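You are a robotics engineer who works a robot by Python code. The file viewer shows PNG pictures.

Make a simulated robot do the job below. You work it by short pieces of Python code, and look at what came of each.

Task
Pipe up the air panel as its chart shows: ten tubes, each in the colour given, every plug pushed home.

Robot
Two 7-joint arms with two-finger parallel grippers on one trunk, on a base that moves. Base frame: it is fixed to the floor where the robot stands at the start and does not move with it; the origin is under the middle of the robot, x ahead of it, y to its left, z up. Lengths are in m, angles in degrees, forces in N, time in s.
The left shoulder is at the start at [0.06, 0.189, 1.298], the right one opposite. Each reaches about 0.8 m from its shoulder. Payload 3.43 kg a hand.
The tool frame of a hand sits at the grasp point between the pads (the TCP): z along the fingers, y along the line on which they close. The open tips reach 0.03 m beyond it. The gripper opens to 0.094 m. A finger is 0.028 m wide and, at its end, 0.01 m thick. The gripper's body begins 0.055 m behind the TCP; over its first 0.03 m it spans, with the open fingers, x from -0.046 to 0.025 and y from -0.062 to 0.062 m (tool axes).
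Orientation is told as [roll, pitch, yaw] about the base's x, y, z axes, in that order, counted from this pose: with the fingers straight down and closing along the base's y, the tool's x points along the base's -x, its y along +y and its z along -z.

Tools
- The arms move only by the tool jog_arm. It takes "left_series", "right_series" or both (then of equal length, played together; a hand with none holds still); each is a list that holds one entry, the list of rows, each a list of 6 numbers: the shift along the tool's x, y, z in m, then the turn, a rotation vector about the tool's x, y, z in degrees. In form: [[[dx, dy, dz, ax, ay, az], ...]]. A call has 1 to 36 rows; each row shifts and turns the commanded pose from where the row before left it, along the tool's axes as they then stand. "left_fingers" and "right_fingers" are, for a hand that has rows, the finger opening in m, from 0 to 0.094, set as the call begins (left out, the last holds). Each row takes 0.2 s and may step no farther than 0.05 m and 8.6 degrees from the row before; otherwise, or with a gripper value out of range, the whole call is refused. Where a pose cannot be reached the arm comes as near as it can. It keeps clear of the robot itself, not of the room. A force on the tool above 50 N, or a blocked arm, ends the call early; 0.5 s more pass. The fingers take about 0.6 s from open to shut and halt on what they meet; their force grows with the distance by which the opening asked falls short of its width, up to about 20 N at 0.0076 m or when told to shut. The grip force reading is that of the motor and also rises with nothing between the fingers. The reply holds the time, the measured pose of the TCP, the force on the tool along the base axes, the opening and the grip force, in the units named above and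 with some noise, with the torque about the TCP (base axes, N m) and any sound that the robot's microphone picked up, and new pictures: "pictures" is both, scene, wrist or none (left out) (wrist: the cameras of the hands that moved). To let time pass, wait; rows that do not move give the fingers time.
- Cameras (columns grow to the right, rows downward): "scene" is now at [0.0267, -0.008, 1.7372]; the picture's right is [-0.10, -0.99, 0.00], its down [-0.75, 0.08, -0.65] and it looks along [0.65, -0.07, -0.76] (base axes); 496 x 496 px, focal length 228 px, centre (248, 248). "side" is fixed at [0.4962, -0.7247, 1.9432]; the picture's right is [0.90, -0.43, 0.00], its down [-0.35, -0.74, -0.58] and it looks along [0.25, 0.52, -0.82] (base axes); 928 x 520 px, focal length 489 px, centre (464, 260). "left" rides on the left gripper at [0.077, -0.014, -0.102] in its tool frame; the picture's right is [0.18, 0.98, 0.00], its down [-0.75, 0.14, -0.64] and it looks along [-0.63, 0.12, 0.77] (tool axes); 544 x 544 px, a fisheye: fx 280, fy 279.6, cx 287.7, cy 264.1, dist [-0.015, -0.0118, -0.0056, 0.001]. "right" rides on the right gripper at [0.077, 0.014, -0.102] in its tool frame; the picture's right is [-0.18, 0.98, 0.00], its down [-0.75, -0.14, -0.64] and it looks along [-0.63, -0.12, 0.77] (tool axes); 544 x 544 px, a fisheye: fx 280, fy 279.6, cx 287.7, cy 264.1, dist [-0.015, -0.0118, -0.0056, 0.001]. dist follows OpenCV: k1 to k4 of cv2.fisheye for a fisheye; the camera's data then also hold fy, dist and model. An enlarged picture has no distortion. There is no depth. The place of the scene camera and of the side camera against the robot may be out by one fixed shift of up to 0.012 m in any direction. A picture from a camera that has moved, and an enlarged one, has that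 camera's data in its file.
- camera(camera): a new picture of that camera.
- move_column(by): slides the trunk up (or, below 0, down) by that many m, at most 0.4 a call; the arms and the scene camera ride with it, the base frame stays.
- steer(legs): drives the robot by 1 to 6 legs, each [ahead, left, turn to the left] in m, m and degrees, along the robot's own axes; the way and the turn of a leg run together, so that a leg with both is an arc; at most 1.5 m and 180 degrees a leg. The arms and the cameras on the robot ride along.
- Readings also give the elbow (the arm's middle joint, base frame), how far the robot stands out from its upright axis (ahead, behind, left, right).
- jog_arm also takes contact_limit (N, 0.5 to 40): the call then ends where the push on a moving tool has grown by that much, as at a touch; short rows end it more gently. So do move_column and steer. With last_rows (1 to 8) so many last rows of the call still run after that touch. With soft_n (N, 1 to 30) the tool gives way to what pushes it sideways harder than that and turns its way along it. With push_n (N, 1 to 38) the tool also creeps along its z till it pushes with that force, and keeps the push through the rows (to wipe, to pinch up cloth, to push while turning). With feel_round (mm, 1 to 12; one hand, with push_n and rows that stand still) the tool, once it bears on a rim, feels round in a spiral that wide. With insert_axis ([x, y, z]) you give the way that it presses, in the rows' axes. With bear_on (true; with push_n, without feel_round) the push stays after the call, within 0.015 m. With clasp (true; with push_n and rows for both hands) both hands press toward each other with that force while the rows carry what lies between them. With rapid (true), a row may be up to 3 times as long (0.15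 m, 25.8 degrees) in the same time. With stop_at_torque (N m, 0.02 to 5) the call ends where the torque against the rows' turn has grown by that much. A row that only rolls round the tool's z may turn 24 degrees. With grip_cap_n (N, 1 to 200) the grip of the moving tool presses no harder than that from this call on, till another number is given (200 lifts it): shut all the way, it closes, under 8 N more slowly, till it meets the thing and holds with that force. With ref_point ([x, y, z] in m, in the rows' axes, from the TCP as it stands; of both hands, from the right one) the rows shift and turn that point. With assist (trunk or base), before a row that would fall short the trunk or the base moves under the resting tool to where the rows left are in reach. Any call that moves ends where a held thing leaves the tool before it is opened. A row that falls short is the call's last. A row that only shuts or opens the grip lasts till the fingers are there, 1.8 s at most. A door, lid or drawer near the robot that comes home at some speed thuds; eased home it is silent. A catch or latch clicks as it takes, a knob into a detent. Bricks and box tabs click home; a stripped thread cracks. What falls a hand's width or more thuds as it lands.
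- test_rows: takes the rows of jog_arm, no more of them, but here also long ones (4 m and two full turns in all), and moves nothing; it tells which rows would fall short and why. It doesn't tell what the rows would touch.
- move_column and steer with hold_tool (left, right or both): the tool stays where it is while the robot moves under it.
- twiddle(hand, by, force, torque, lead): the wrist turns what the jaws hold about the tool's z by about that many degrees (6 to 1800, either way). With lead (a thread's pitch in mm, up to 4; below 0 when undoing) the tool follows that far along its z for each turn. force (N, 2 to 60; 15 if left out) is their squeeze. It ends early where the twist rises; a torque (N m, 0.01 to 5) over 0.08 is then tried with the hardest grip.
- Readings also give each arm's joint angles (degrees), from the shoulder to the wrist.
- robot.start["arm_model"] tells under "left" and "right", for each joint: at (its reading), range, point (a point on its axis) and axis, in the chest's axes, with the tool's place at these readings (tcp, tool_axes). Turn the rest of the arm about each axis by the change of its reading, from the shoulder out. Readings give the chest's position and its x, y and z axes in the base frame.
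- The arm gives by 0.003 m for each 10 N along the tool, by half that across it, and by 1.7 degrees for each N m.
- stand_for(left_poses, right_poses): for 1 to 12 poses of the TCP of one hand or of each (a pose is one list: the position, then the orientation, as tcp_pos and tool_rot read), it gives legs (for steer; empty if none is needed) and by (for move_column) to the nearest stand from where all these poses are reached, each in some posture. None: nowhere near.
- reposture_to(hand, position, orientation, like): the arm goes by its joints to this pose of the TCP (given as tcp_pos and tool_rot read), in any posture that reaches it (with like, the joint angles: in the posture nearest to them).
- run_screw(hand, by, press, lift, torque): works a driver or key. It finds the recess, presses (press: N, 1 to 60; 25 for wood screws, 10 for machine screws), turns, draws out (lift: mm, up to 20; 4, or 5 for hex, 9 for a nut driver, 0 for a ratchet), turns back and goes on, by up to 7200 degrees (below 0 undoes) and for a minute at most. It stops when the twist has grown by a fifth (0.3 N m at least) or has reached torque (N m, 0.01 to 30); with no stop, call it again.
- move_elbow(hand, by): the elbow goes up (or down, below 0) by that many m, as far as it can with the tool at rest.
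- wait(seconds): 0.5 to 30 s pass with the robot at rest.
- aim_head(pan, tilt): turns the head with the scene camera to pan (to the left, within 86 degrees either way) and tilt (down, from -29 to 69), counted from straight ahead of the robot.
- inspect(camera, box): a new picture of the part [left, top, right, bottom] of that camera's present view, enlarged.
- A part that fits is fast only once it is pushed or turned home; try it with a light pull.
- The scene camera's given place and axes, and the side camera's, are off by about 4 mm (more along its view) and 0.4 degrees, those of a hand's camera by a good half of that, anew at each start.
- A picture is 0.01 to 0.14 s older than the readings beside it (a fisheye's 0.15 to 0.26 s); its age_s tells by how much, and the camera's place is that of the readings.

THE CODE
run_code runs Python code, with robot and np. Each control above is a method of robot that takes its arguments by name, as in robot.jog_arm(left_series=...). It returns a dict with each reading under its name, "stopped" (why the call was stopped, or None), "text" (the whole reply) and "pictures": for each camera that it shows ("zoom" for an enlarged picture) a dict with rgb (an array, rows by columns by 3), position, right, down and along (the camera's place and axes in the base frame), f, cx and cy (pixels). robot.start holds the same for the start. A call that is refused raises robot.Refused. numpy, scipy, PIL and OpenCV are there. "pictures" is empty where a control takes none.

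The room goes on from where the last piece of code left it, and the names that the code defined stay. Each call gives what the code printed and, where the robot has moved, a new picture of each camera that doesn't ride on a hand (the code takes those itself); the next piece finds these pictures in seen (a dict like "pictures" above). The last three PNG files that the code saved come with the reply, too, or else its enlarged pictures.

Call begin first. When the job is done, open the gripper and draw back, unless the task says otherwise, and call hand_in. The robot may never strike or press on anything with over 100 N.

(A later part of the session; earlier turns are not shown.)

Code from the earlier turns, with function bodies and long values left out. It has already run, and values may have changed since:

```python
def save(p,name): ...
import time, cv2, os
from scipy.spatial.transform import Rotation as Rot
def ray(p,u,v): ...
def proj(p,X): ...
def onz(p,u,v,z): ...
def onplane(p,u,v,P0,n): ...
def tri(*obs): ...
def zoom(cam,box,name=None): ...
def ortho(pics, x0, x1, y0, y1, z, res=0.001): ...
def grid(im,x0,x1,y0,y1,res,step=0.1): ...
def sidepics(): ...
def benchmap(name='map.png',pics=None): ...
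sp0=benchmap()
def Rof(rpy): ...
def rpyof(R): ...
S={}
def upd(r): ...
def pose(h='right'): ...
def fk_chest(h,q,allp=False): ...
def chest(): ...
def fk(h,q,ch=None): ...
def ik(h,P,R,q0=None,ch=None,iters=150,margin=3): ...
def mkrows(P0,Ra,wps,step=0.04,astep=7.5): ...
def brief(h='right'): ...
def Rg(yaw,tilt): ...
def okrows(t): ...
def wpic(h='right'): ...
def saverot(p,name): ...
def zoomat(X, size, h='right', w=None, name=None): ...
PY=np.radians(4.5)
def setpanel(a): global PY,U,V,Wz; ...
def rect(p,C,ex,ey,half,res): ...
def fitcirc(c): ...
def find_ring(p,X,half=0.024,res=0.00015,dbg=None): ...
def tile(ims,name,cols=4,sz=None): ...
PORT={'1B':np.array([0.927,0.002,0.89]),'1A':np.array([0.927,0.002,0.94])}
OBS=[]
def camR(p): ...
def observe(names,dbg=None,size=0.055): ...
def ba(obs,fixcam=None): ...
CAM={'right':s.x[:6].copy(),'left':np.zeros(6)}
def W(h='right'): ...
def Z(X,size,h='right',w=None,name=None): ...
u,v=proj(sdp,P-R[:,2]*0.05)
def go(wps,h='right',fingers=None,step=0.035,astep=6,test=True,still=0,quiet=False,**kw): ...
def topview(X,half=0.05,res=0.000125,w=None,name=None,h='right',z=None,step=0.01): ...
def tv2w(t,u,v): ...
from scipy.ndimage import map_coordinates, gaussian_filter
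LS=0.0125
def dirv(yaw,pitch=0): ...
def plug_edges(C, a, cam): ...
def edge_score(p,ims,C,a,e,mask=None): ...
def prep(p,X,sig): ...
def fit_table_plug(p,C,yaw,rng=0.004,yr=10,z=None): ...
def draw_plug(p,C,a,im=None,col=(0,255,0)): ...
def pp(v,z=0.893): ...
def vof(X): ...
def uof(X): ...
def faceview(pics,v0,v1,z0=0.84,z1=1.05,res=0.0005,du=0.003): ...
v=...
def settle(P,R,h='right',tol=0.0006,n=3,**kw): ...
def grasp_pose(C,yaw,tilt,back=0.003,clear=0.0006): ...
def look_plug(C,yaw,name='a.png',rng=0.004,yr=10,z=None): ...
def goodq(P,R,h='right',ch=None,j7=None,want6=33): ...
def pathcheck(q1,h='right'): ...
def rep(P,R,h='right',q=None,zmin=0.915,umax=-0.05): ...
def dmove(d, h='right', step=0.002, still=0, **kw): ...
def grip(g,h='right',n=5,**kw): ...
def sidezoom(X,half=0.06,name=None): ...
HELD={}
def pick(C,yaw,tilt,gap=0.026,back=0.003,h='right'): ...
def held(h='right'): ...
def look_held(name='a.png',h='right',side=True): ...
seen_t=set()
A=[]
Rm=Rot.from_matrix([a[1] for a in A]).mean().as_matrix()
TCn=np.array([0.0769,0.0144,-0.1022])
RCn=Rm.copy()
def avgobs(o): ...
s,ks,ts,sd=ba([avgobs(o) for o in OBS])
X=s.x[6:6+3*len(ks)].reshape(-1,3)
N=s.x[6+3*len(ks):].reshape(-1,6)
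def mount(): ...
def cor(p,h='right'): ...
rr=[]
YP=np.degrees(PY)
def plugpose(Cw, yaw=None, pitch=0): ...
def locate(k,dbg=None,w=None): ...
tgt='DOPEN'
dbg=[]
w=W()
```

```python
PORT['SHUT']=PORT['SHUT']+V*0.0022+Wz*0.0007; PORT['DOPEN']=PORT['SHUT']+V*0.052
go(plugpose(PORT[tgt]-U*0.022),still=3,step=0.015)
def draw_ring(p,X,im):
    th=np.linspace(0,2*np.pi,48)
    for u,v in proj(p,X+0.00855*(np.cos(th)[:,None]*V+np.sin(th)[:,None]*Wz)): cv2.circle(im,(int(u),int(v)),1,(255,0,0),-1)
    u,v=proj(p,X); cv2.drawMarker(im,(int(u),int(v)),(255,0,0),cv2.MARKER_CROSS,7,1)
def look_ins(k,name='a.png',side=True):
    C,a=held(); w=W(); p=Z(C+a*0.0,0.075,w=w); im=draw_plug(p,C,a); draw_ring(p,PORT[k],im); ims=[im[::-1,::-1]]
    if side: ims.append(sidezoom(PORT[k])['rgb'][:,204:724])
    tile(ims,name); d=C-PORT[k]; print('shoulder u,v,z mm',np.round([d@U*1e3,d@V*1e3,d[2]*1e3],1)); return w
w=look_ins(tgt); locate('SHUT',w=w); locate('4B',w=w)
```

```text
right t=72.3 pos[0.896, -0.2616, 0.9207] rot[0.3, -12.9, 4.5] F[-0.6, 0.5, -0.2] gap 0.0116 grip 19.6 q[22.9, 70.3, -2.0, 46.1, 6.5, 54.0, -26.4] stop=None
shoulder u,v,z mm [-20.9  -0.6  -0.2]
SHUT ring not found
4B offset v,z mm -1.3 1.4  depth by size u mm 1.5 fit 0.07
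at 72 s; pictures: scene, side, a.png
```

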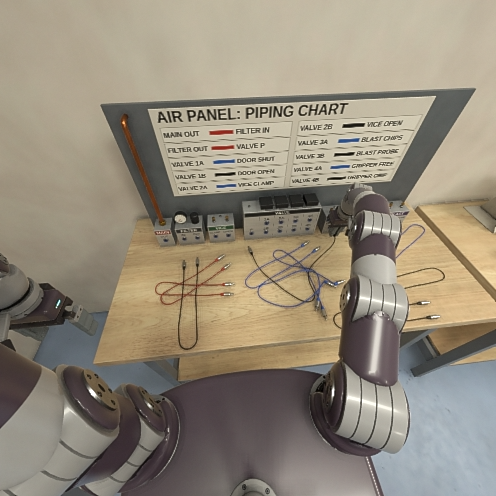

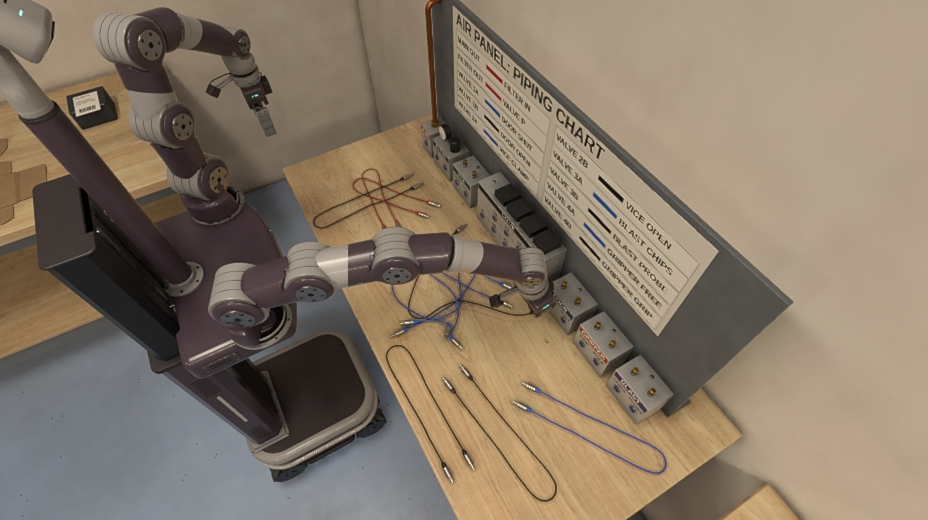

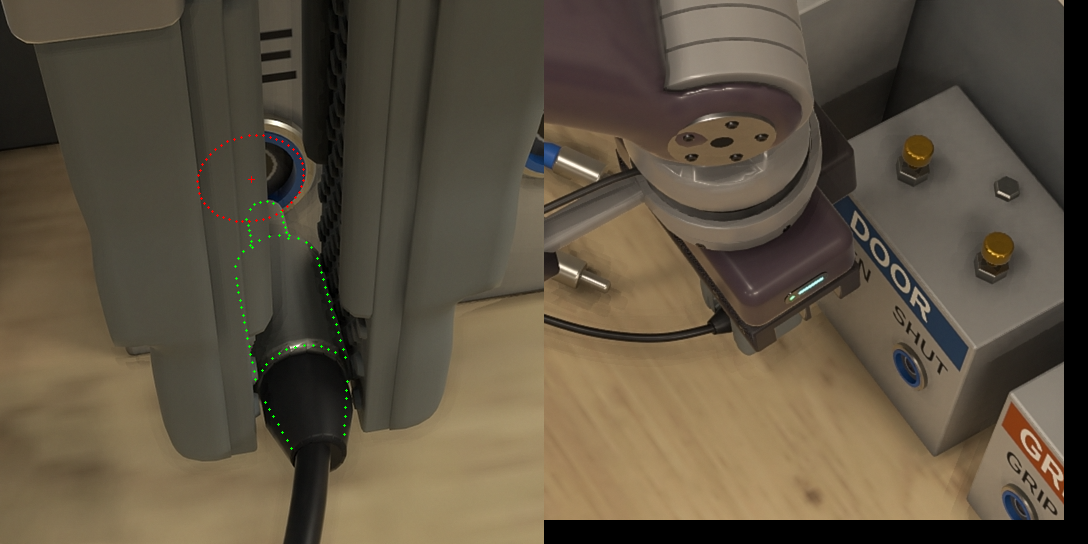

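```python
dmove(-U*0.03,step=0.01)
r=upd(robot.steer(legs=[[0.035,-0.13,0]],hold_tool='right')); print(brief(),S['robot x, y, heading'],S['chest position'])
go(plugpose(PORT[tgt]-U*0.022+Wz*0.0005),still=3,step=0.015)
w=look_ins(tgt); locate('4B',w=w)
```

```text
right t=76.9 pos[0.8681, -0.2606, 0.9209] rot[0.2, -12.9, 4.9] F[0.7, 0.4, 0.2] gap 0.0116 grip 20.1 q[11.4, 43.3, 12.8, 81.0, 5.6, 30.3, -16.0] stop=None [0.278, -0.0291, 4.6] [0.2806, -0.0269, 1.1201]
right t=78.2 pos[0.893, -0.2611, 0.9232] rot[0.3, -12.9, 4.9] F[0.8, -0.5, -0.3] gap 0.0116 grip 20.4 q[11.1, 48.6, 10.0, 73.7, 4.8, 35.1, -14.9] stop=None
shoulder u,v,z mm [-23.8   0.3   2.3]
4B offset v,z mm -1.4 1.9  depth by size u mm 1.7 fit 0.08
at 78 s; pictures: scene, side, a.png
```

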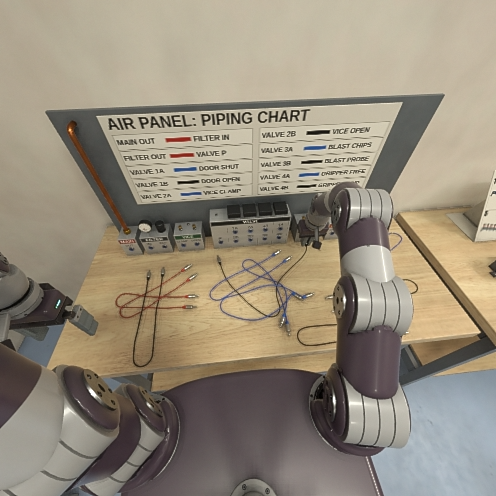

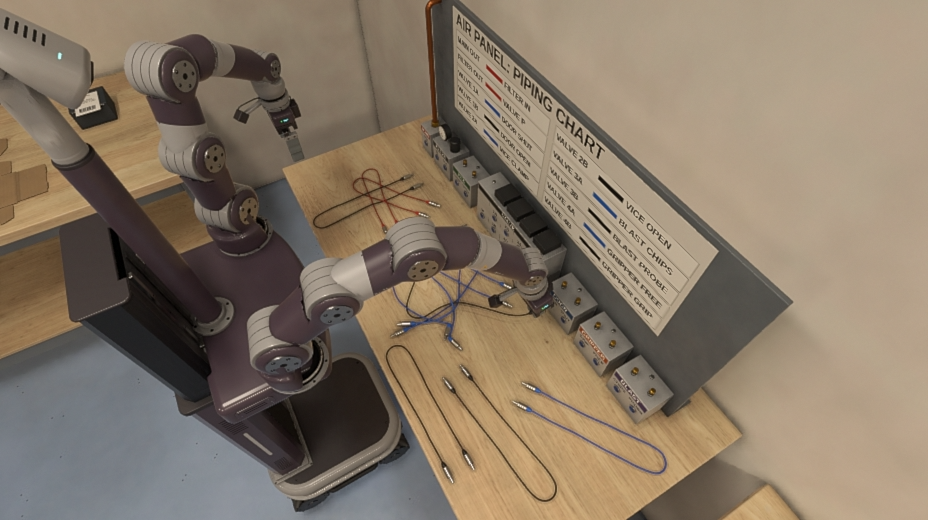

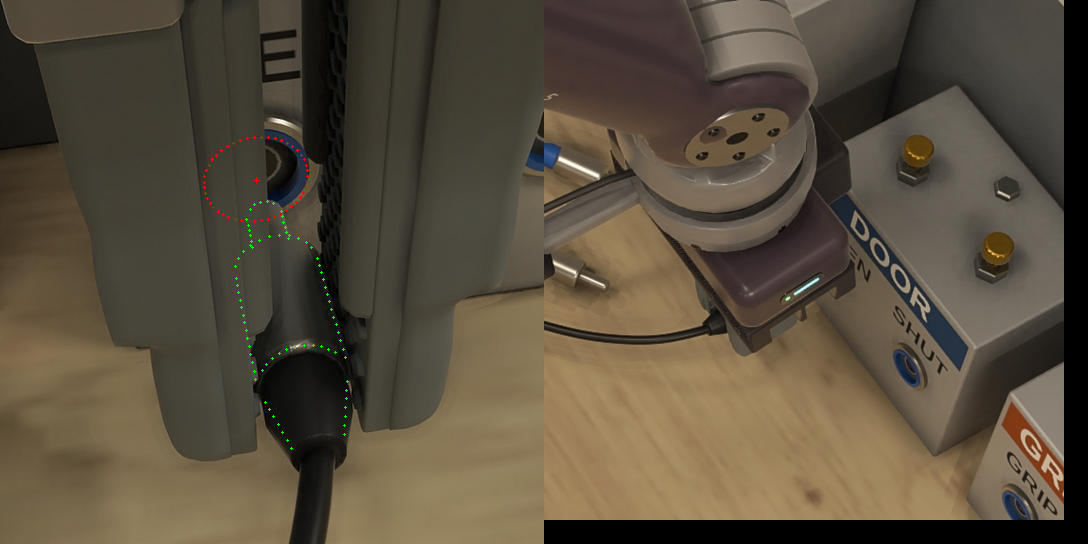

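```python
def st(k,tag=''):
    C,a=held(); d=C-PORT[k]; F=np.array(S.get('right_mean force') if tag.startswith('m') else S['right_wrist_force'])
    snd=[l for l in S['text'].split('\n') if any(x in l.lower() for x in('sound','click','heard','microphone','thud'))]
    print(tag,'uvz',np.round([d@U*1e3,d@V*1e3,d[2]*1e3],1),'F',np.round([F@U,F@V,F[2]],1),'M',S['right_moment'],'gap',S['right_finger_gap'],snd,(S['stopped'] or '')[:60])
dmove(U*0.008-Wz*0.0008-V*0.0003,step=0.002); st(tgt)
r=dmove(U*0.02,step=0.001,contact_limit=3); st(tgt)
r=upd(robot.wait(seconds=0.5)); st(tgt,'m')
w=look_ins(tgt)
```

```text
uvz [-16.5   0.7  -1. ] F [ 0.6  1.2 -0.5] M [0.01, 0.02, -0.02] gap 0.0116 [] 
 uvz [-4.1  1.4 -0.2] F [-0.5 -0.4 -0.1] M [0.05, -0.01, -0.03] gap 0.0116 [] stopped in row 13 (right hand): the force on the tool change
m uvz [-4.1  1.3 -0.2] F [-0.2  0.3 -0.5] M [0.01, 0.02, -0.04] gap 0.0116 [] 
shoulder u,v,z mm [-4.1  1.3 -0.2]
at 83 s; pictures: scene, side, a.png
```

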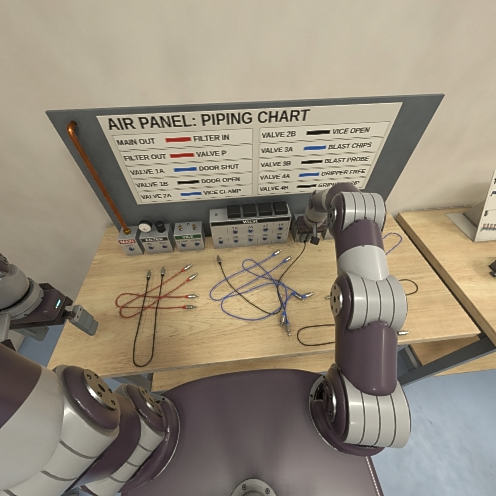

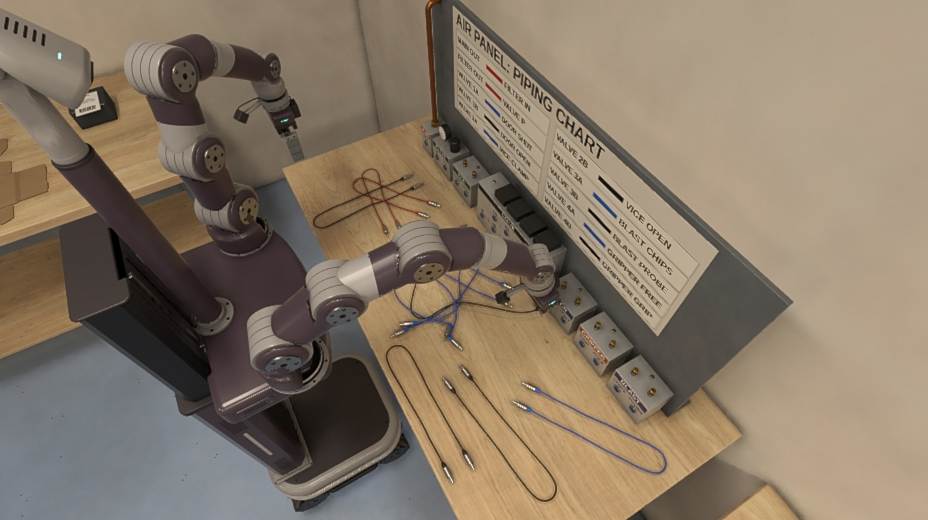

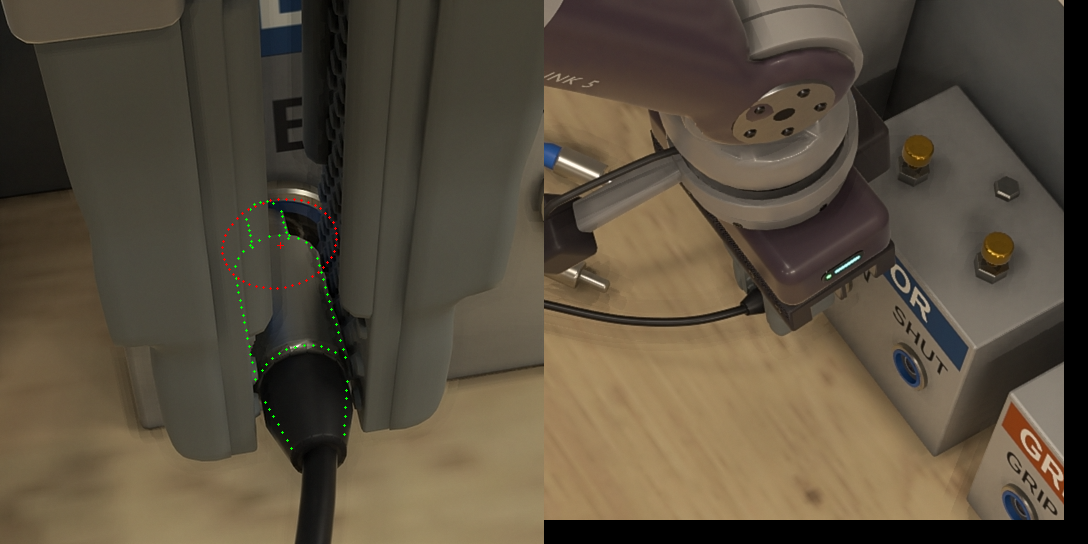

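```python
for i in range(4):
    r=dmove(U*0.001,step=0.001,still=3); st(tgt,'m')
    if np.linalg.norm(S['right_mean force'])>10: break
print(r['text'][-300:])
w=look_ins(tgt,side=False)
```

```text
m uvz [-4.   1.4 -0.2] F [-2.7  0.2 -0. ] M [-0.03, 0.09, 0.0] gap 0.0116 [] 
m uvz [-4.   1.4 -0.2] F [-5.6 -0.   1. ] M [-0.04, 0.11, -0.03] gap 0.0116 [] 
m uvz [-3.9  1.3 -0.2] F [-6.4  0.2  0.7] M [0.01, 0.13, -0.01] gap 0.0116 [] 
m uvz [-3.9  1.3 -0.2] F [-7.6  0.2  0.9] M [-0.02, 0.17, -0.04] gap 0.0116 [] 
, -160.0]
trunk travel left (down, up): [-0.693, 0.297]
robot x, y, heading: [0.2779, -0.0291, 4.6]
stands out: [0.645, 0.257, 0.428, 0.332]
chest position: [0.2782, -0.0281, 1.12]
chest axes: [[0.9966, 0.0825, -0.0002], [-0.0825, 0.9966, -0.0001], [0.0002, 0.0002, 1.0]]
head pan, tilt: [-5.9, 49.2]
shoulder u,v,z mm [-3.9  1.3 -0.2]
at 87 s; pictures: scene, side, a.png
```

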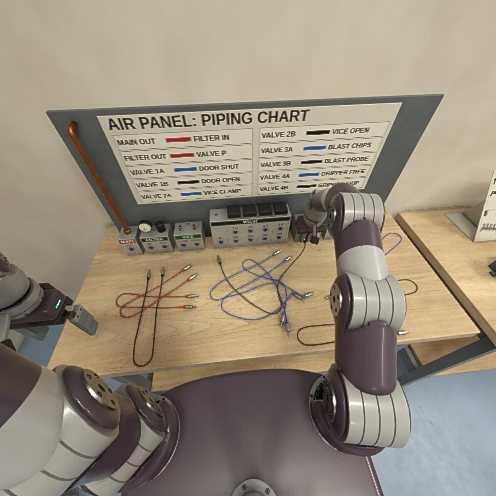

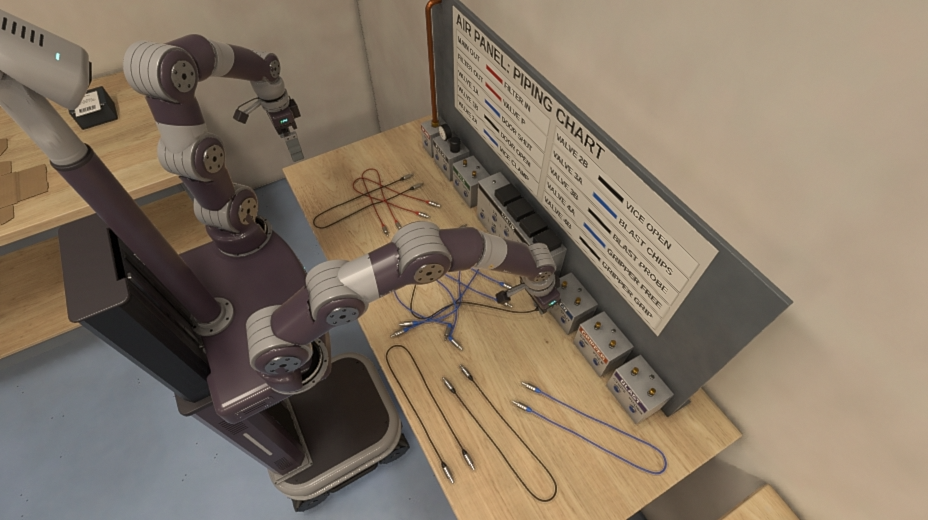

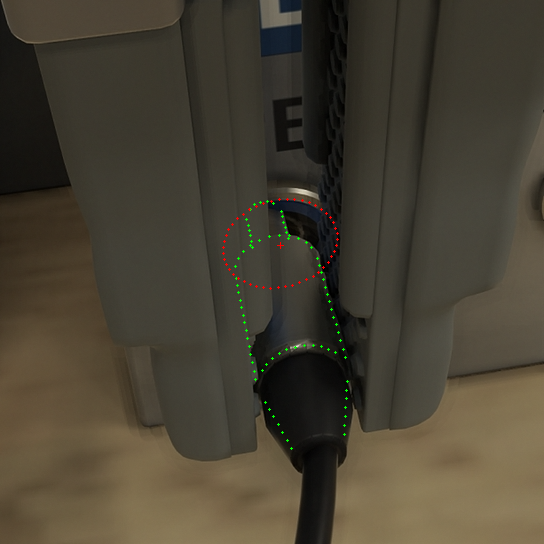

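```python
dmove(-U*0.014,step=0.002,still=3); st(tgt,'m')
def ring_partial(p,X,dbg=None,rng=0.004):
    # fit the outer edge of the blue collar (radius known) to whatever part of it is visible
    half,res=0.016,0.0001; im=rect(p,X,-V,-Wz,half,res); f=cv2.GaussianBlur(im.astype(np.float32),(0,0),1.2)
    b=np.clip(((f[...,2]-f[...,0])/(f.sum(2)+20)-0.03)/0.08,0,1).astype(np.float32)
    th=np.linspace(0,2*np.pi,120,endpoint=False); cs=np.stack([np.cos(th),np.sin(th)],1); r=0.00855/res; c0=half/res-.5
    def sc(dx,dy,e):
        c=np.array([c0+dx,c0+dy]); i=map_coordinates(b,(c+cs*(r-e)).T[::-1],order=1); o=map_coordinates(b,(c+cs*(r+e)).T[::-1],order=1)
        i2=map_coordinates(b,(c+cs*(r-12)).T[::-1],order=1); o2=map_coordinates(b,(c+cs*(r+10)).T[::-1],order=1)
        return (np.clip(i-o,0,1)*(0.3+0.7*i2)*(1-o2)).sum()
    n=int(rng/res); g=[(sc(dx,dy,3),dx,dy) for dx in range(-n,n+1,2) for dy in range(-n,n+1,2)]; _,dx,dy=max(g)
    g=[(sc(dx+a,dy+c,1.8),dx+a,dy+c) for a in np.arange(-4,4.1,.5) for c in np.arange(-4,4.1,.5)]; s_,dx,dy=max(g)
    if dbg is not None:
        im=np.clip(im*1.5,0,255).astype(np.uint8)
        for x,y in np.array([c0+dx,c0+dy])+cs[::2]*r: cv2.circle(im,(int(round(x)),int(round(y))),0,(255,0,0),-1)
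        cv2.drawMarker(im,(int(c0),int(c0)),(0,255,0),cv2.MARKER_CROSS,9,1); dbg.append(im)
    return np.array(X)-V*dx*res-Wz*dy*res, s_
w=W(); p=Z(PORT[tgt],0.045,w=w); dbg=[]; Xp,sc=ring_partial(p,PORT[tgt],dbg); C,a=held()
print(sc,'ring offset',(Xp-PORT[tgt])@V*1e3,(Xp-PORT[tgt])[2]*1e3,' plug-ring',(C-Xp)@V*1e3,(C-Xp)[2]*1e3); tile(dbg,'a.png',sz=500)
locate('4B',w=w)
```

```text
m uvz [-13.7  -0.8  -1. ] F [-0.1  0.3 -0.1] M [0.04, 0.01, -0.01] gap 0.0116 [] 
48.2576 ring offset -1.0499999999999794 0.34999999999996145  plug-ring 0.20503624181900965 -1.3071827982947815
4B offset v,z mm -2.7 0.9  depth by size u mm 2.5 fit 0.08
at 89 s; pictures: scene, side, a.png
```

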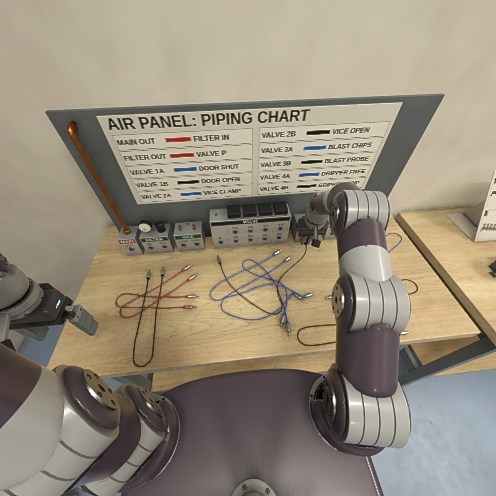

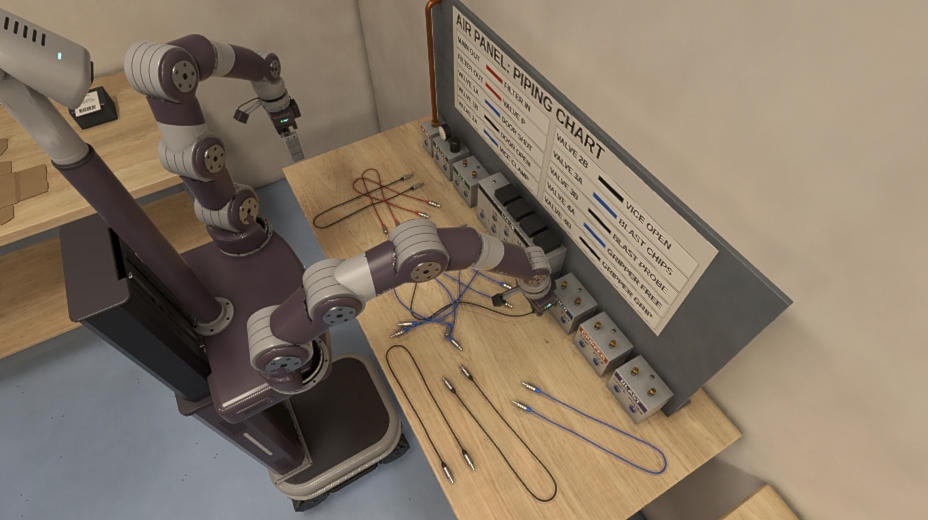

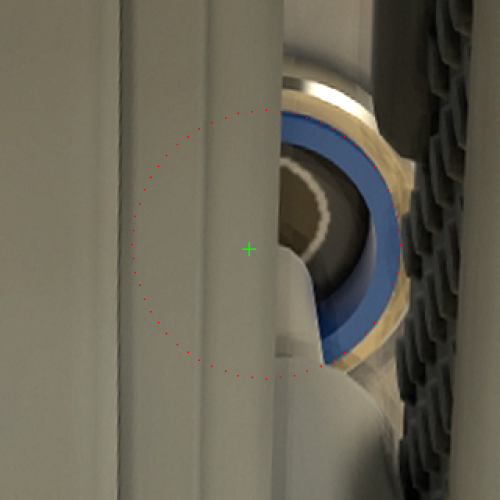

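```python
dmove(U*0.008+Wz*0.0005,step=0.002); st(tgt)
r=dmove(U*0.02,step=0.001,contact_limit=15); st(tgt); print(r['text'][-400:])
r=upd(robot.wait(seconds=0.5)); st(tgt,'m')
w=look_ins(tgt,side=False)
```

```text
uvz [-7.   0.3 -0.1] F [ 1.5 -0.1  0.1] M [0.02, 0.02, -0.02] gap 0.0116 [] 
 uvz [-3.9 -0.9 -1.1] F [-6.2 -0.2  0.3] M [0.02, 0.11, -0.03] gap 0.0116 [] stopped in row 12 (right hand): the force on the tool change
 x, y, heading: [0.2781, -0.0291, 4.6]
stands out: [0.646, 0.257, 0.428, 0.332]
chest position: [0.2787, -0.0283, 1.1208]
chest axes: [[0.9966, 0.0828, -0.0005], [-0.0828, 0.9966, 0.0], [0.0005, 0.0001, 1.0]]
head pan, tilt: [-5.9, 49.2]
stopped in row 12 (right hand): the force on the tool changed by as much as was asked; the commanded pose now lies on the row's line, as far along as the tool got
m uvz [-3.9 -0.9 -1. ] F [-4.9  0.2 -0.9] M [-0.02, 0.14, -0.03] gap 0.0116 [] 
shoulder u,v,z mm [-3.9 -0.9 -1. ]
at 94 s; pictures: scene, side, a.png
```

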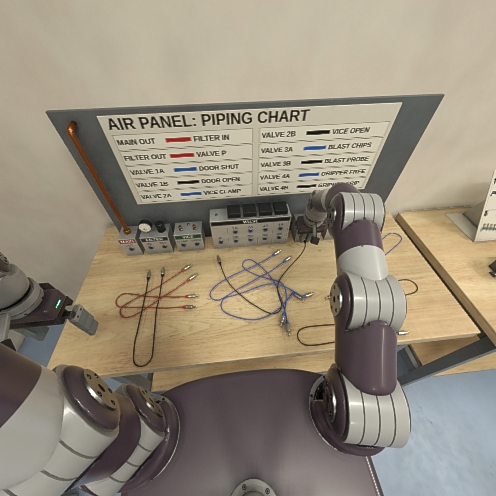

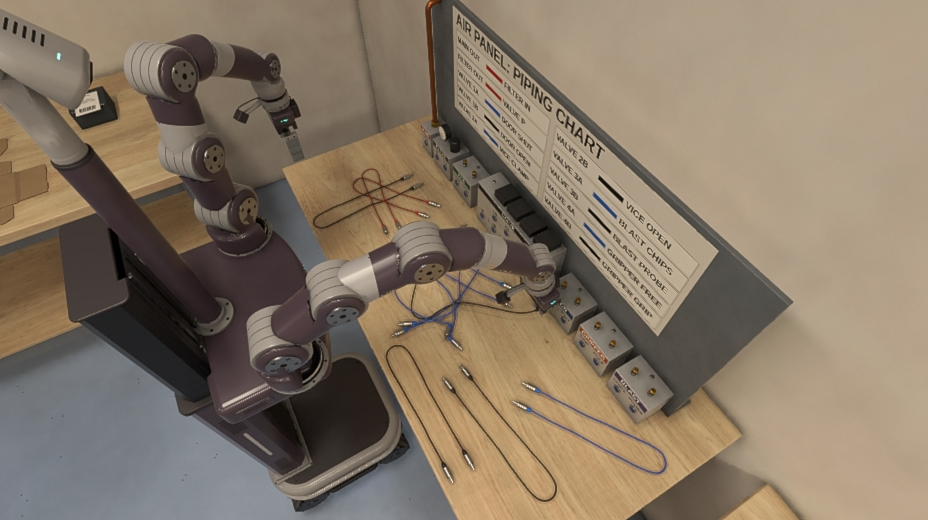

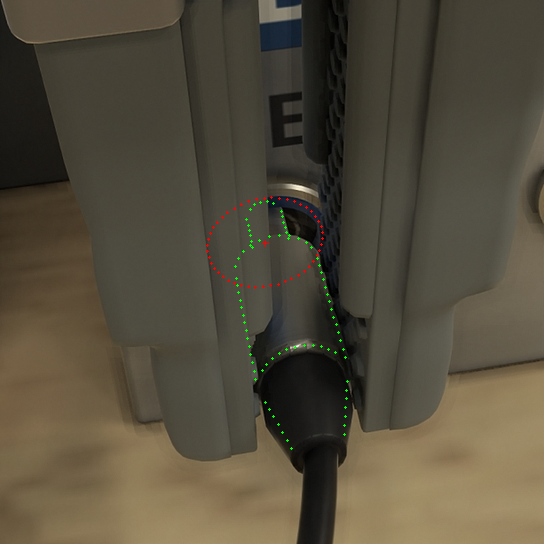

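```python
dmove(-U*0.003,step=0.001,still=3); st(tgt,'m')
w=W(); ims=[]
for k in ('GRIP','FREE','3B','1B'):
    p=Z(PORT[k],0.035,w=w); im=p['rgb'].copy()
    for du in np.arange(0,0.0121,0.002):
        for dz in(0.011,-0.011):
            u,v=proj(p,PORT[k]+U*du+Wz*dz); cv2.circle(im,(int(u),int(v)),1,(0,255,0),-1)
    ims.append(im[::-1,::-1])
tile(ims,'a.png',2,450)
u,v=proj(sp0[0],PORT['SHUT']); zoom('side',[u-35,v-22,u+35,v+22],'b.png')
```

```text
m uvz [-4.7  0.1 -0.1] F [-0.2  0.1 -0.2] M [0.01, 0.03, -0.02] gap 0.0116 [] 
Traceback (most recent call last):
  File "code36", line 5, in <module>
    p=Z(PORT[k],0.035,w=w); im=p['rgb'].copy()
  File "code16", line 10, in Z
    def Z(X,size,h='right',w=None,name=None): return cor(zoomat(X,size,h,w,name),h)
                                                         ~~~~~~^^^^^^^^^^^^^^^^^
  File "code12", line 9, in zoomat
    return zoom(h,np.round(box),name)
  File "code2", line 35, in zoom
    p=robot.inspect(camera=cam,box=[int(b) for b in box])['pictures']['zoom']
      ~~~~~~~~~~~~~^^^^^^^^^^^^^^^^^^^^^^^^^^^^^^^^^^^^^^
Refused: 561 is not a number from 0 to 544
at 95 s; pictures: scene, side, 303_zoom.png, 304_zoom.png, 305_zoom.png
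```

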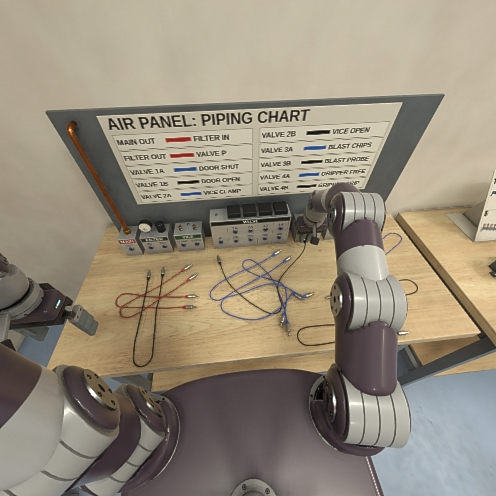

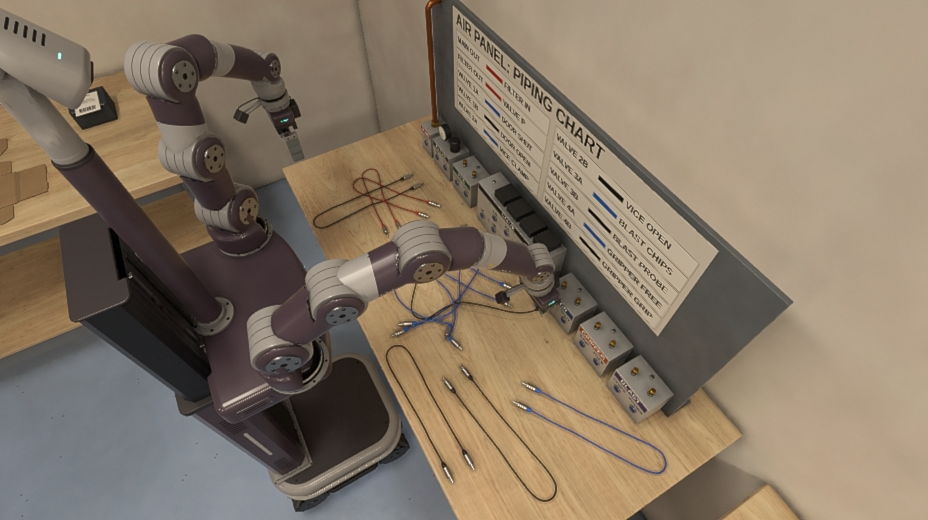

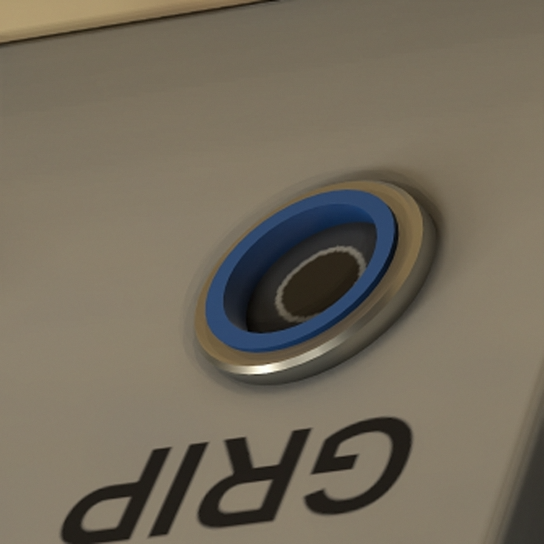

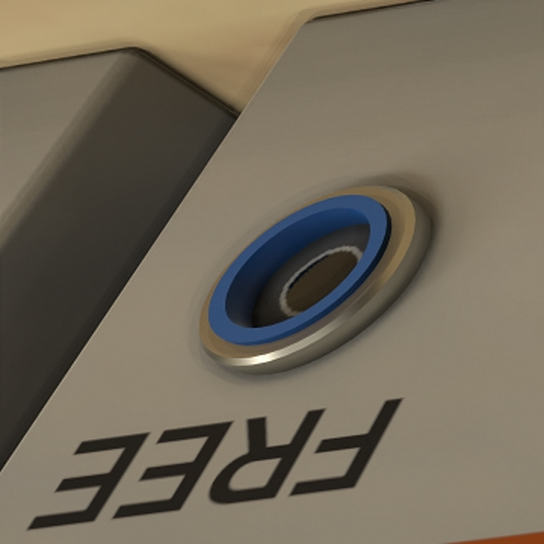

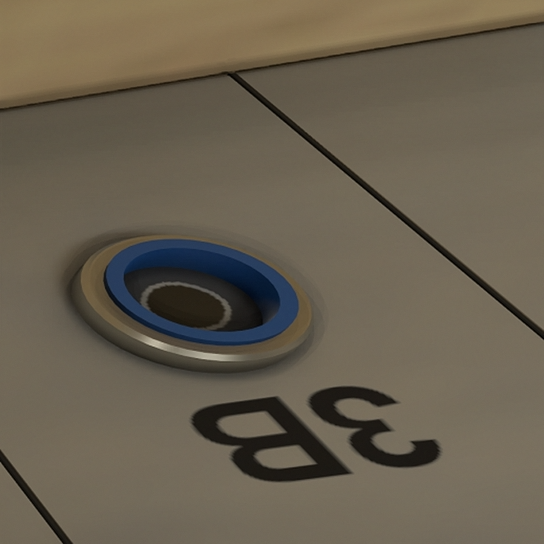

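```python
for nm,d in (('V+',V),('V-',-V),('Z+',Wz),('Z-',-Wz)):
    n=0
    for i in range(4):
        dmove(d*0.001,step=0.001,still=3); n+=1; st(tgt,'m'+nm+str(n))
        if abs(np.array(S['right_mean force'])@d)>2.0: break
    dmove(-d*0.001*n,step=0.001,still=1)
w=look_ins(tgt,side=False)
```

```text
mV+1 uvz [-5.2  1.9 -0. ] F [ 0.   0.2 -0.1] M [0.03, -0.03, -0.02] gap 0.0116 [] 
mV+2 uvz [-5.3  1.9 -0. ] F [-0.1  0.2 -0.2] M [0.01, -0.01, 0.0] gap 0.0116 [] 
mV+3 uvz [-4.5  2.5  0.5] F [ 0.   0.2 -0.1] M [0.02, 0.02, -0.02] gap 0.0116 [] 
mV+4 uvz [-5.6  4.1  0.2] F [ 0.2 -0.2 -0.4] M [-0.06, -0.03, -0.02] gap 0.0116 [] 
mV-1 uvz [-4.2 -0.6 -0.7] F [-0.1 -0.2 -0.2] M [0.0, -0.01, -0.06] gap 0.0116 [] 
mV-2 uvz [-4.5 -0.5 -0.6] F [-0.1  0.2 -0.1] M [0.02, 0.01, 0.0] gap 0.0116 [] 
mV-3 uvz [-5.3 -3.5  2. ] F [0.2 0.3 0. ] M [0.01, 0.0, -0.03] gap 0.0116 [] 
mV-4 uvz [-5.3 -3.7  0.2] F [-0.3  0.4 -0.1] M [0.01, -0.03, -0.02] gap 0.0116 [] 
mZ+1 uvz [-4.8 -1.1  1.8] F [ 0.1  0.5 -0.1] M [0.05, 0.03, -0.04] gap 0.0116 [] 
mZ+2 uvz [-5.2 -1.2  3. ] F [ 0.   0.2 -0.2] M [0.01, -0.02, -0.03] gap 0.0116 [] 
mZ+3 uvz [-4.7  0.7  2.8] F [ 0.2  0.7 -0.3] M [-0.01, 0.03, 0.02] gap 0.0116 [] 
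mZ+4 uvz [-3.3 -0.4  4.2] F [-0.1  0.2 -0.4] M [0.02, 0.01, -0.03] gap 0.0116 [] 
mZ-1 uvz [-4.9 -0.  -1. ] F [-0.   0.1 -0.2] M [0.0, 0.02, 0.01] gap 0.0116 [] 
mZ-2 uvz [-5.1  0.4 -1.5] F [-0.3  0.1 -0.1] M [-0.01, 0.0, -0.04] gap 0.0116 [] 
mZ-3 uvz [-4.8  0.7 -2.4] F [-0.2  0.1 -0. ] M [0.01, 0.0, 0.0] gap 0.0116 [] 
mZ-4 uvz [-3.9 -0.3 -2.8] F [-0.5 -0.1 -0.2] M [-0.02, -0.01, -0.02] gap 0.0116 [] 
shoulder u,v,z mm [-4.5 -0.2  0.8]
at 114 s; pictures: scene, side, a.png
```

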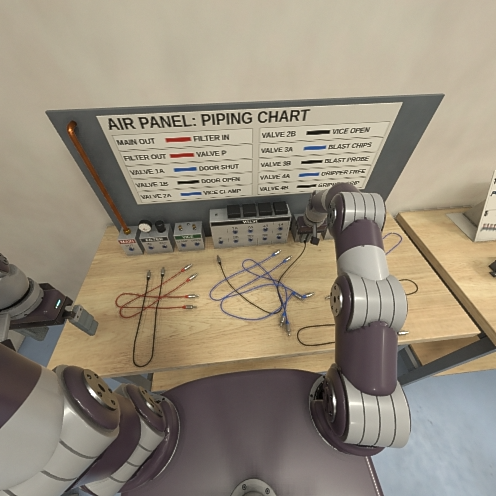

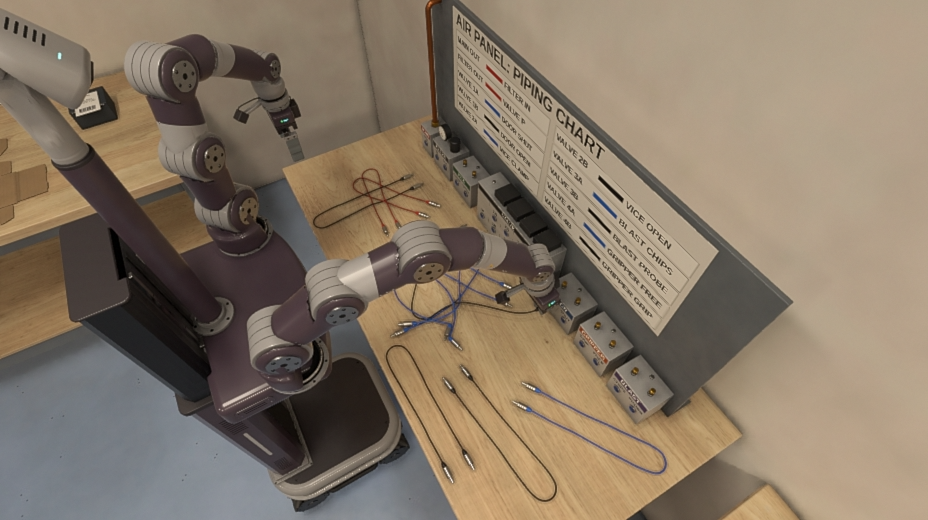

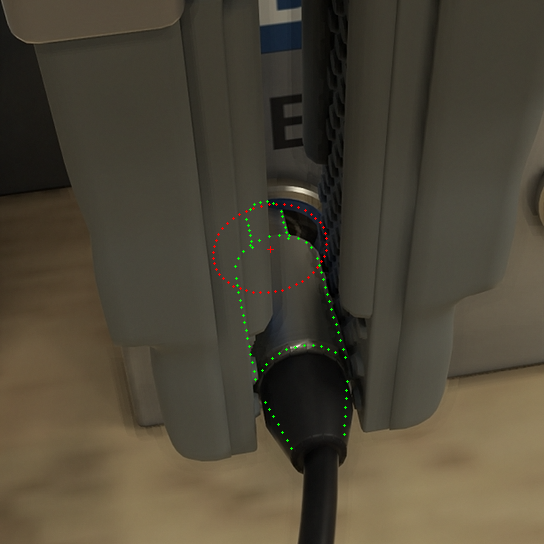

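```python
dmove(-U*0.03,step=0.01,still=2)
Xt=np.array([0.875,-0.335,0.85]); PS=[]
def grab():
    w=W(); PS.append((Z(Xt,0.09,w=w),Z(PORT['GRIP']-Wz*0.02,0.09,w=w)))
grab()
for d in ([0,0,0.07],[-0.05,0,-0.07],[0.0,0.04,0.0],[0.05,0.0,0.04]):
    dmove(d,step=0.02,still=3); grab()
def tex(p,X,z): 
    g=rect(p,[X[0],X[1],z],V,U,0.02,0.0002).astype(np.float32).mean(2); return cv2.GaussianBlur(g,(0,0),1.5)-cv2.GaussianBlur(g,(0,0),12)
Xs=[]
for i in range(1,len(PS)):
    a=tex(PS[0][0],Xt,0.852); b=tex(PS[i][0],Xt,0.852)
    m=cv2.matchTemplate(b,a[40:-40,40:-40],cv2.TM_CCOEFF_NORMED); _,mx,_,loc=cv2.minMaxLoc(m); dv,du=(loc[0]-40)*0.0002,(loc[1]-40)*0.0002
    X0=np.array([Xt[0],Xt[1],0.852]); X1=X0+V*dv+U*du; Xs.append((PS[i][0],*proj(PS[i][0],X1))); print(i,round(mx,2),dv,du)
print(tri((PS[0][0],*proj(PS[0][0],X0)),*Xs))
obs=[]
for _,p in PS:
    f=find_ring(p,PORT['GRIP'],half=0.018)
    if f: obs.append((p,*proj(p,f[0])))
Xg,e=tri(*obs); print('GRIP',Xg,e,uof(Xg),vof(Xg))
tile([faceview([p],-0.44,-0.35,0.84,0.93,0.00025,du=uof(Xg)+0.003) for _,p in PS[:3]],'a.png')
```

```text
1 0.98 -0.0018000000000000002 0.0006000000000000001
2 0.98 -0.0014 0.0004
3 0.98 -0.0014 -0.0002
4 0.98 -0.0024000000000000002 0.0008
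(array([ 0.8758, -0.3367,  0.8514]), [0.0012, 0.0003, 0.0002, 0.0004, 0.0009])
GRIP [ 0.9541 -0.3855  0.8919] [0.0012, 0.0003, 0.0005, 0.0007] 0.0028225560568645 -0.39601511490009544
at 122 s; pictures: scene, side, a.png
```

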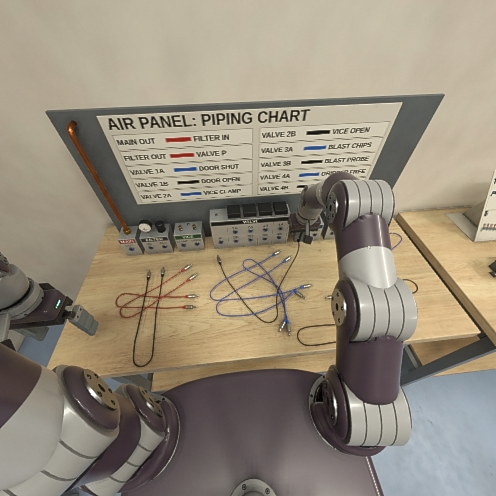

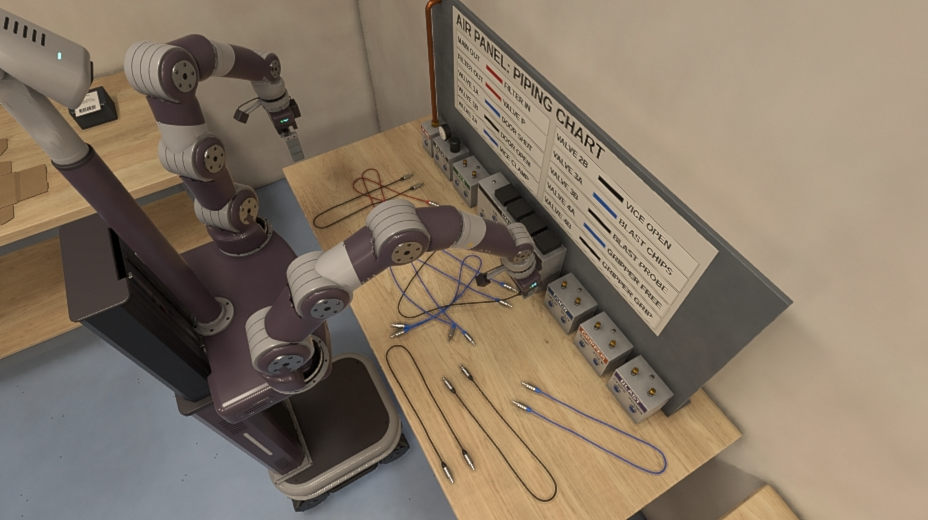

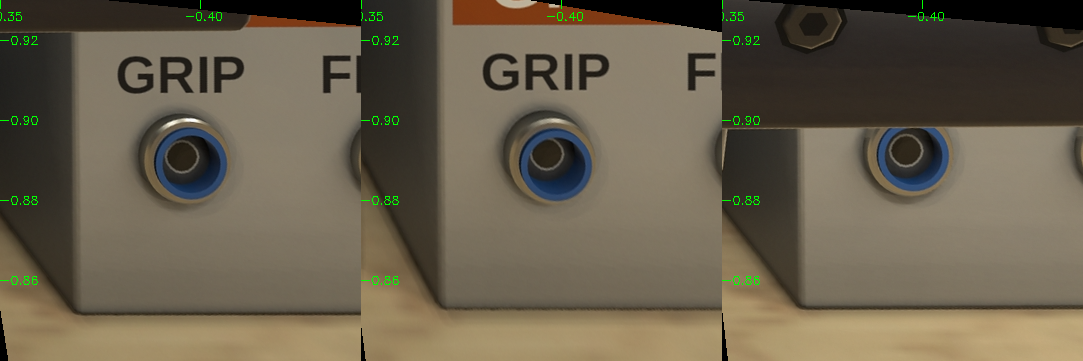

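```python
ZT=0.852; FL=0.028
def grasp_pose(C,yaw,tilt,back=0.003,clear=0.0006):
    t=np.radians(tilt); fw=0.014*np.cos(t)+FL*np.sin(t); dn=FL*np.cos(t)+0.014*abs(np.sin(t))
    P=np.array(C)-dirv(yaw)*(fw+back); P[2]=ZT+dn+clear
    return P,Rg(yaw,tilt)
cm=mount()[0]; HELD['C']=cm+0.9814*(HELD['C']-cm); HELD['C'][1]=0; print(HELD)
setpanel(np.radians(5.0)); YP=5.0
for k in PORT:
    v=vof(PORT[k]); PORT[k]=pp(v,0.942 if k in('1A','2A','3A','4A') else 0.892)
for k in ('DOPEN','SHUT','GRIP','FREE','CHIPS','PROBE'): PORT[k]=PORT[k]-V*0.0012+U*0.0005
def ring_off(k,name='a.png'):
    w=W(); p=Z(PORT[k],0.045,w=w); dbg=[]; Xp,sc=ring_partial(p,PORT[k],dbg); C,a=held(); T=C+a*LS
    e=Xp-T; print('ring score %.0f, ring-map v,z %.1f %.1f; needed v,z %.1f %.1f; tip u %.1f'%(sc,(Xp-PORT[k])@V*1e3,(Xp-PORT[k])[2]*1e3,e@V*1e3,e[2]*1e3,-e@U*1e3))
    if name:
        p2=Z(C,0.07,w=w); im=draw_plug(p2,C,a); draw_ring(p2,Xp,im); tile([im[::-1,::-1],cv2.resize(dbg[0],(544,544))],name)
    return V*(e@V)+Wz*e[2],sc
go(plugpose(PORT[tgt]-U*0.035),step=0.015); go(plugpose(PORT[tgt]-U*0.019),step=0.01,still=3); st(tgt)
e,sc=ring_off(tgt)
```

```text
{'C': array([-0.0154,  0.    ,  0.0293]), 'a': array([-0.9752,  0.    ,  0.2215]), 'tilt': 13}
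right t=122.9 pos[0.8859, -0.261, 0.9158] rot[0.1, -12.9, 4.9] F[-0.7, 0.2, -0.2] gap 0.0116 grip 20.6 q[11.1, 46.7, 12.8, 74.9, 4.8, 33.0, -15.0] stop=None
right t=124.1 pos[0.9017, -0.2619, 0.9186] rot[0.0, -12.7, 4.9] F[-0.3, -0.2, 0.5] gap 0.0116 grip 20.1 q[11.0, 50.3, 10.5, 69.8, 4.2, 36.9, -14.1] stop=None
 uvz [-19.8  -0.1   1.4] F [-0.3 -0.2  0.5] M [0.02, 0.02, -0.02] gap 0.0116 [] 
ring score 41, ring-map v,z -0.2 -0.9; needed v,z -0.1 -2.2; tip u -7.3
at 124 s; pictures: scene, side, a.png
```

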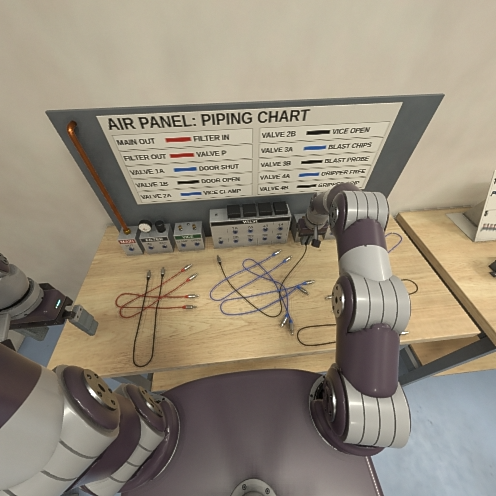

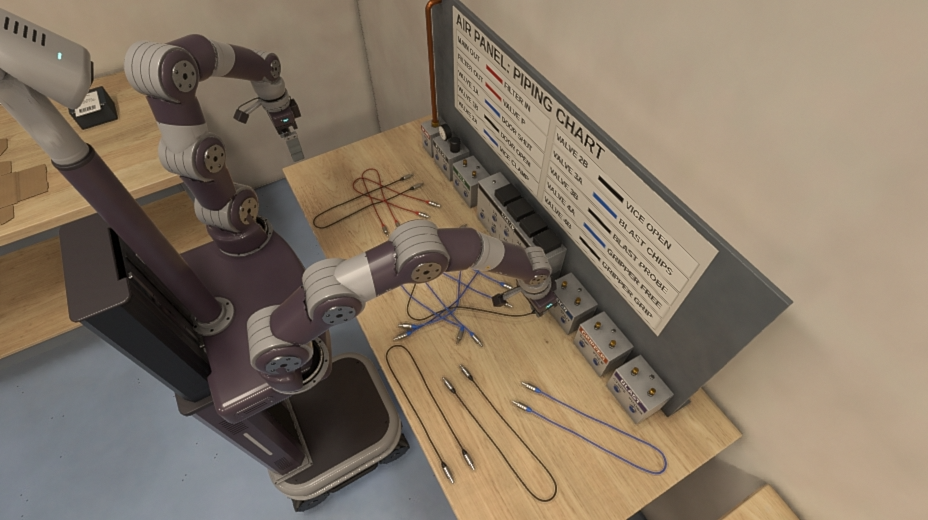

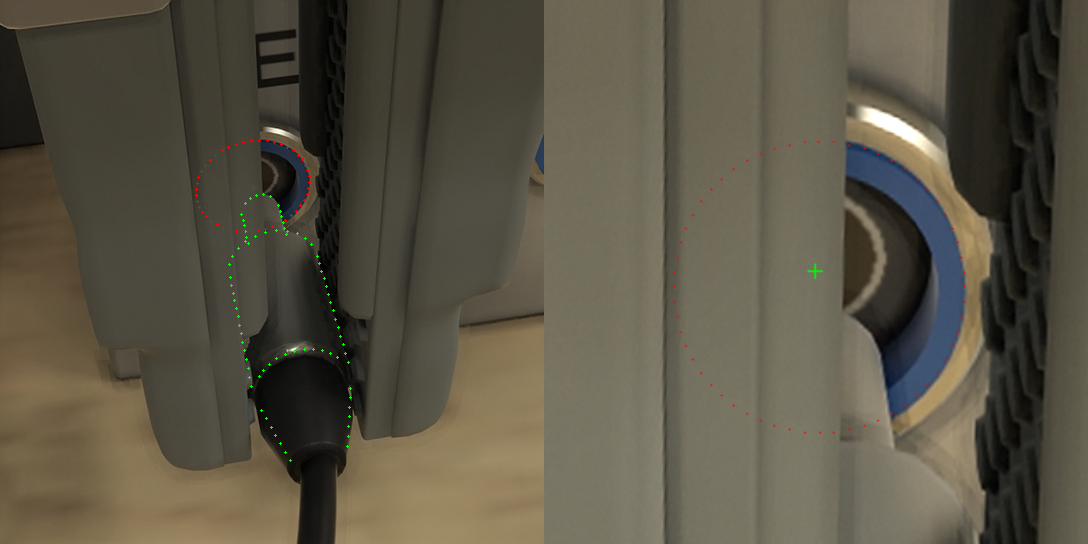

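```python
dmove(U*0.006-Wz*0.0018,step=0.002); st(tgt)
r=dmove(U*0.022,step=0.001,contact_limit=4); st(tgt)
r=upd(robot.wait(seconds=0.5)); st(tgt,'m')
e,sc=ring_off(tgt)
```

```text
uvz [-13.6  -0.4  -0.1] F [ 0.4 -0.   0.3] M [0.01, 0.04, -0.01] gap 0.0116 [] 
 uvz [-7.6  0.4 -1.7] F [-0.8 -0.8 -0.1] M [-0.03, 0.0, -0.03] gap 0.0116 [] stopped in row 8 (right hand): the force on the tool changed
m uvz [-7.6  0.4 -1.7] F [ 0.2 -0.6  0.1] M [-0.03, 0.02, -0.02] gap 0.0116 [] 
ring score 26, ring-map v,z 0.8 -1.1; needed v,z 0.4 0.6; tip u 4.9
at 128 s; pictures: scene, side, a.png
```

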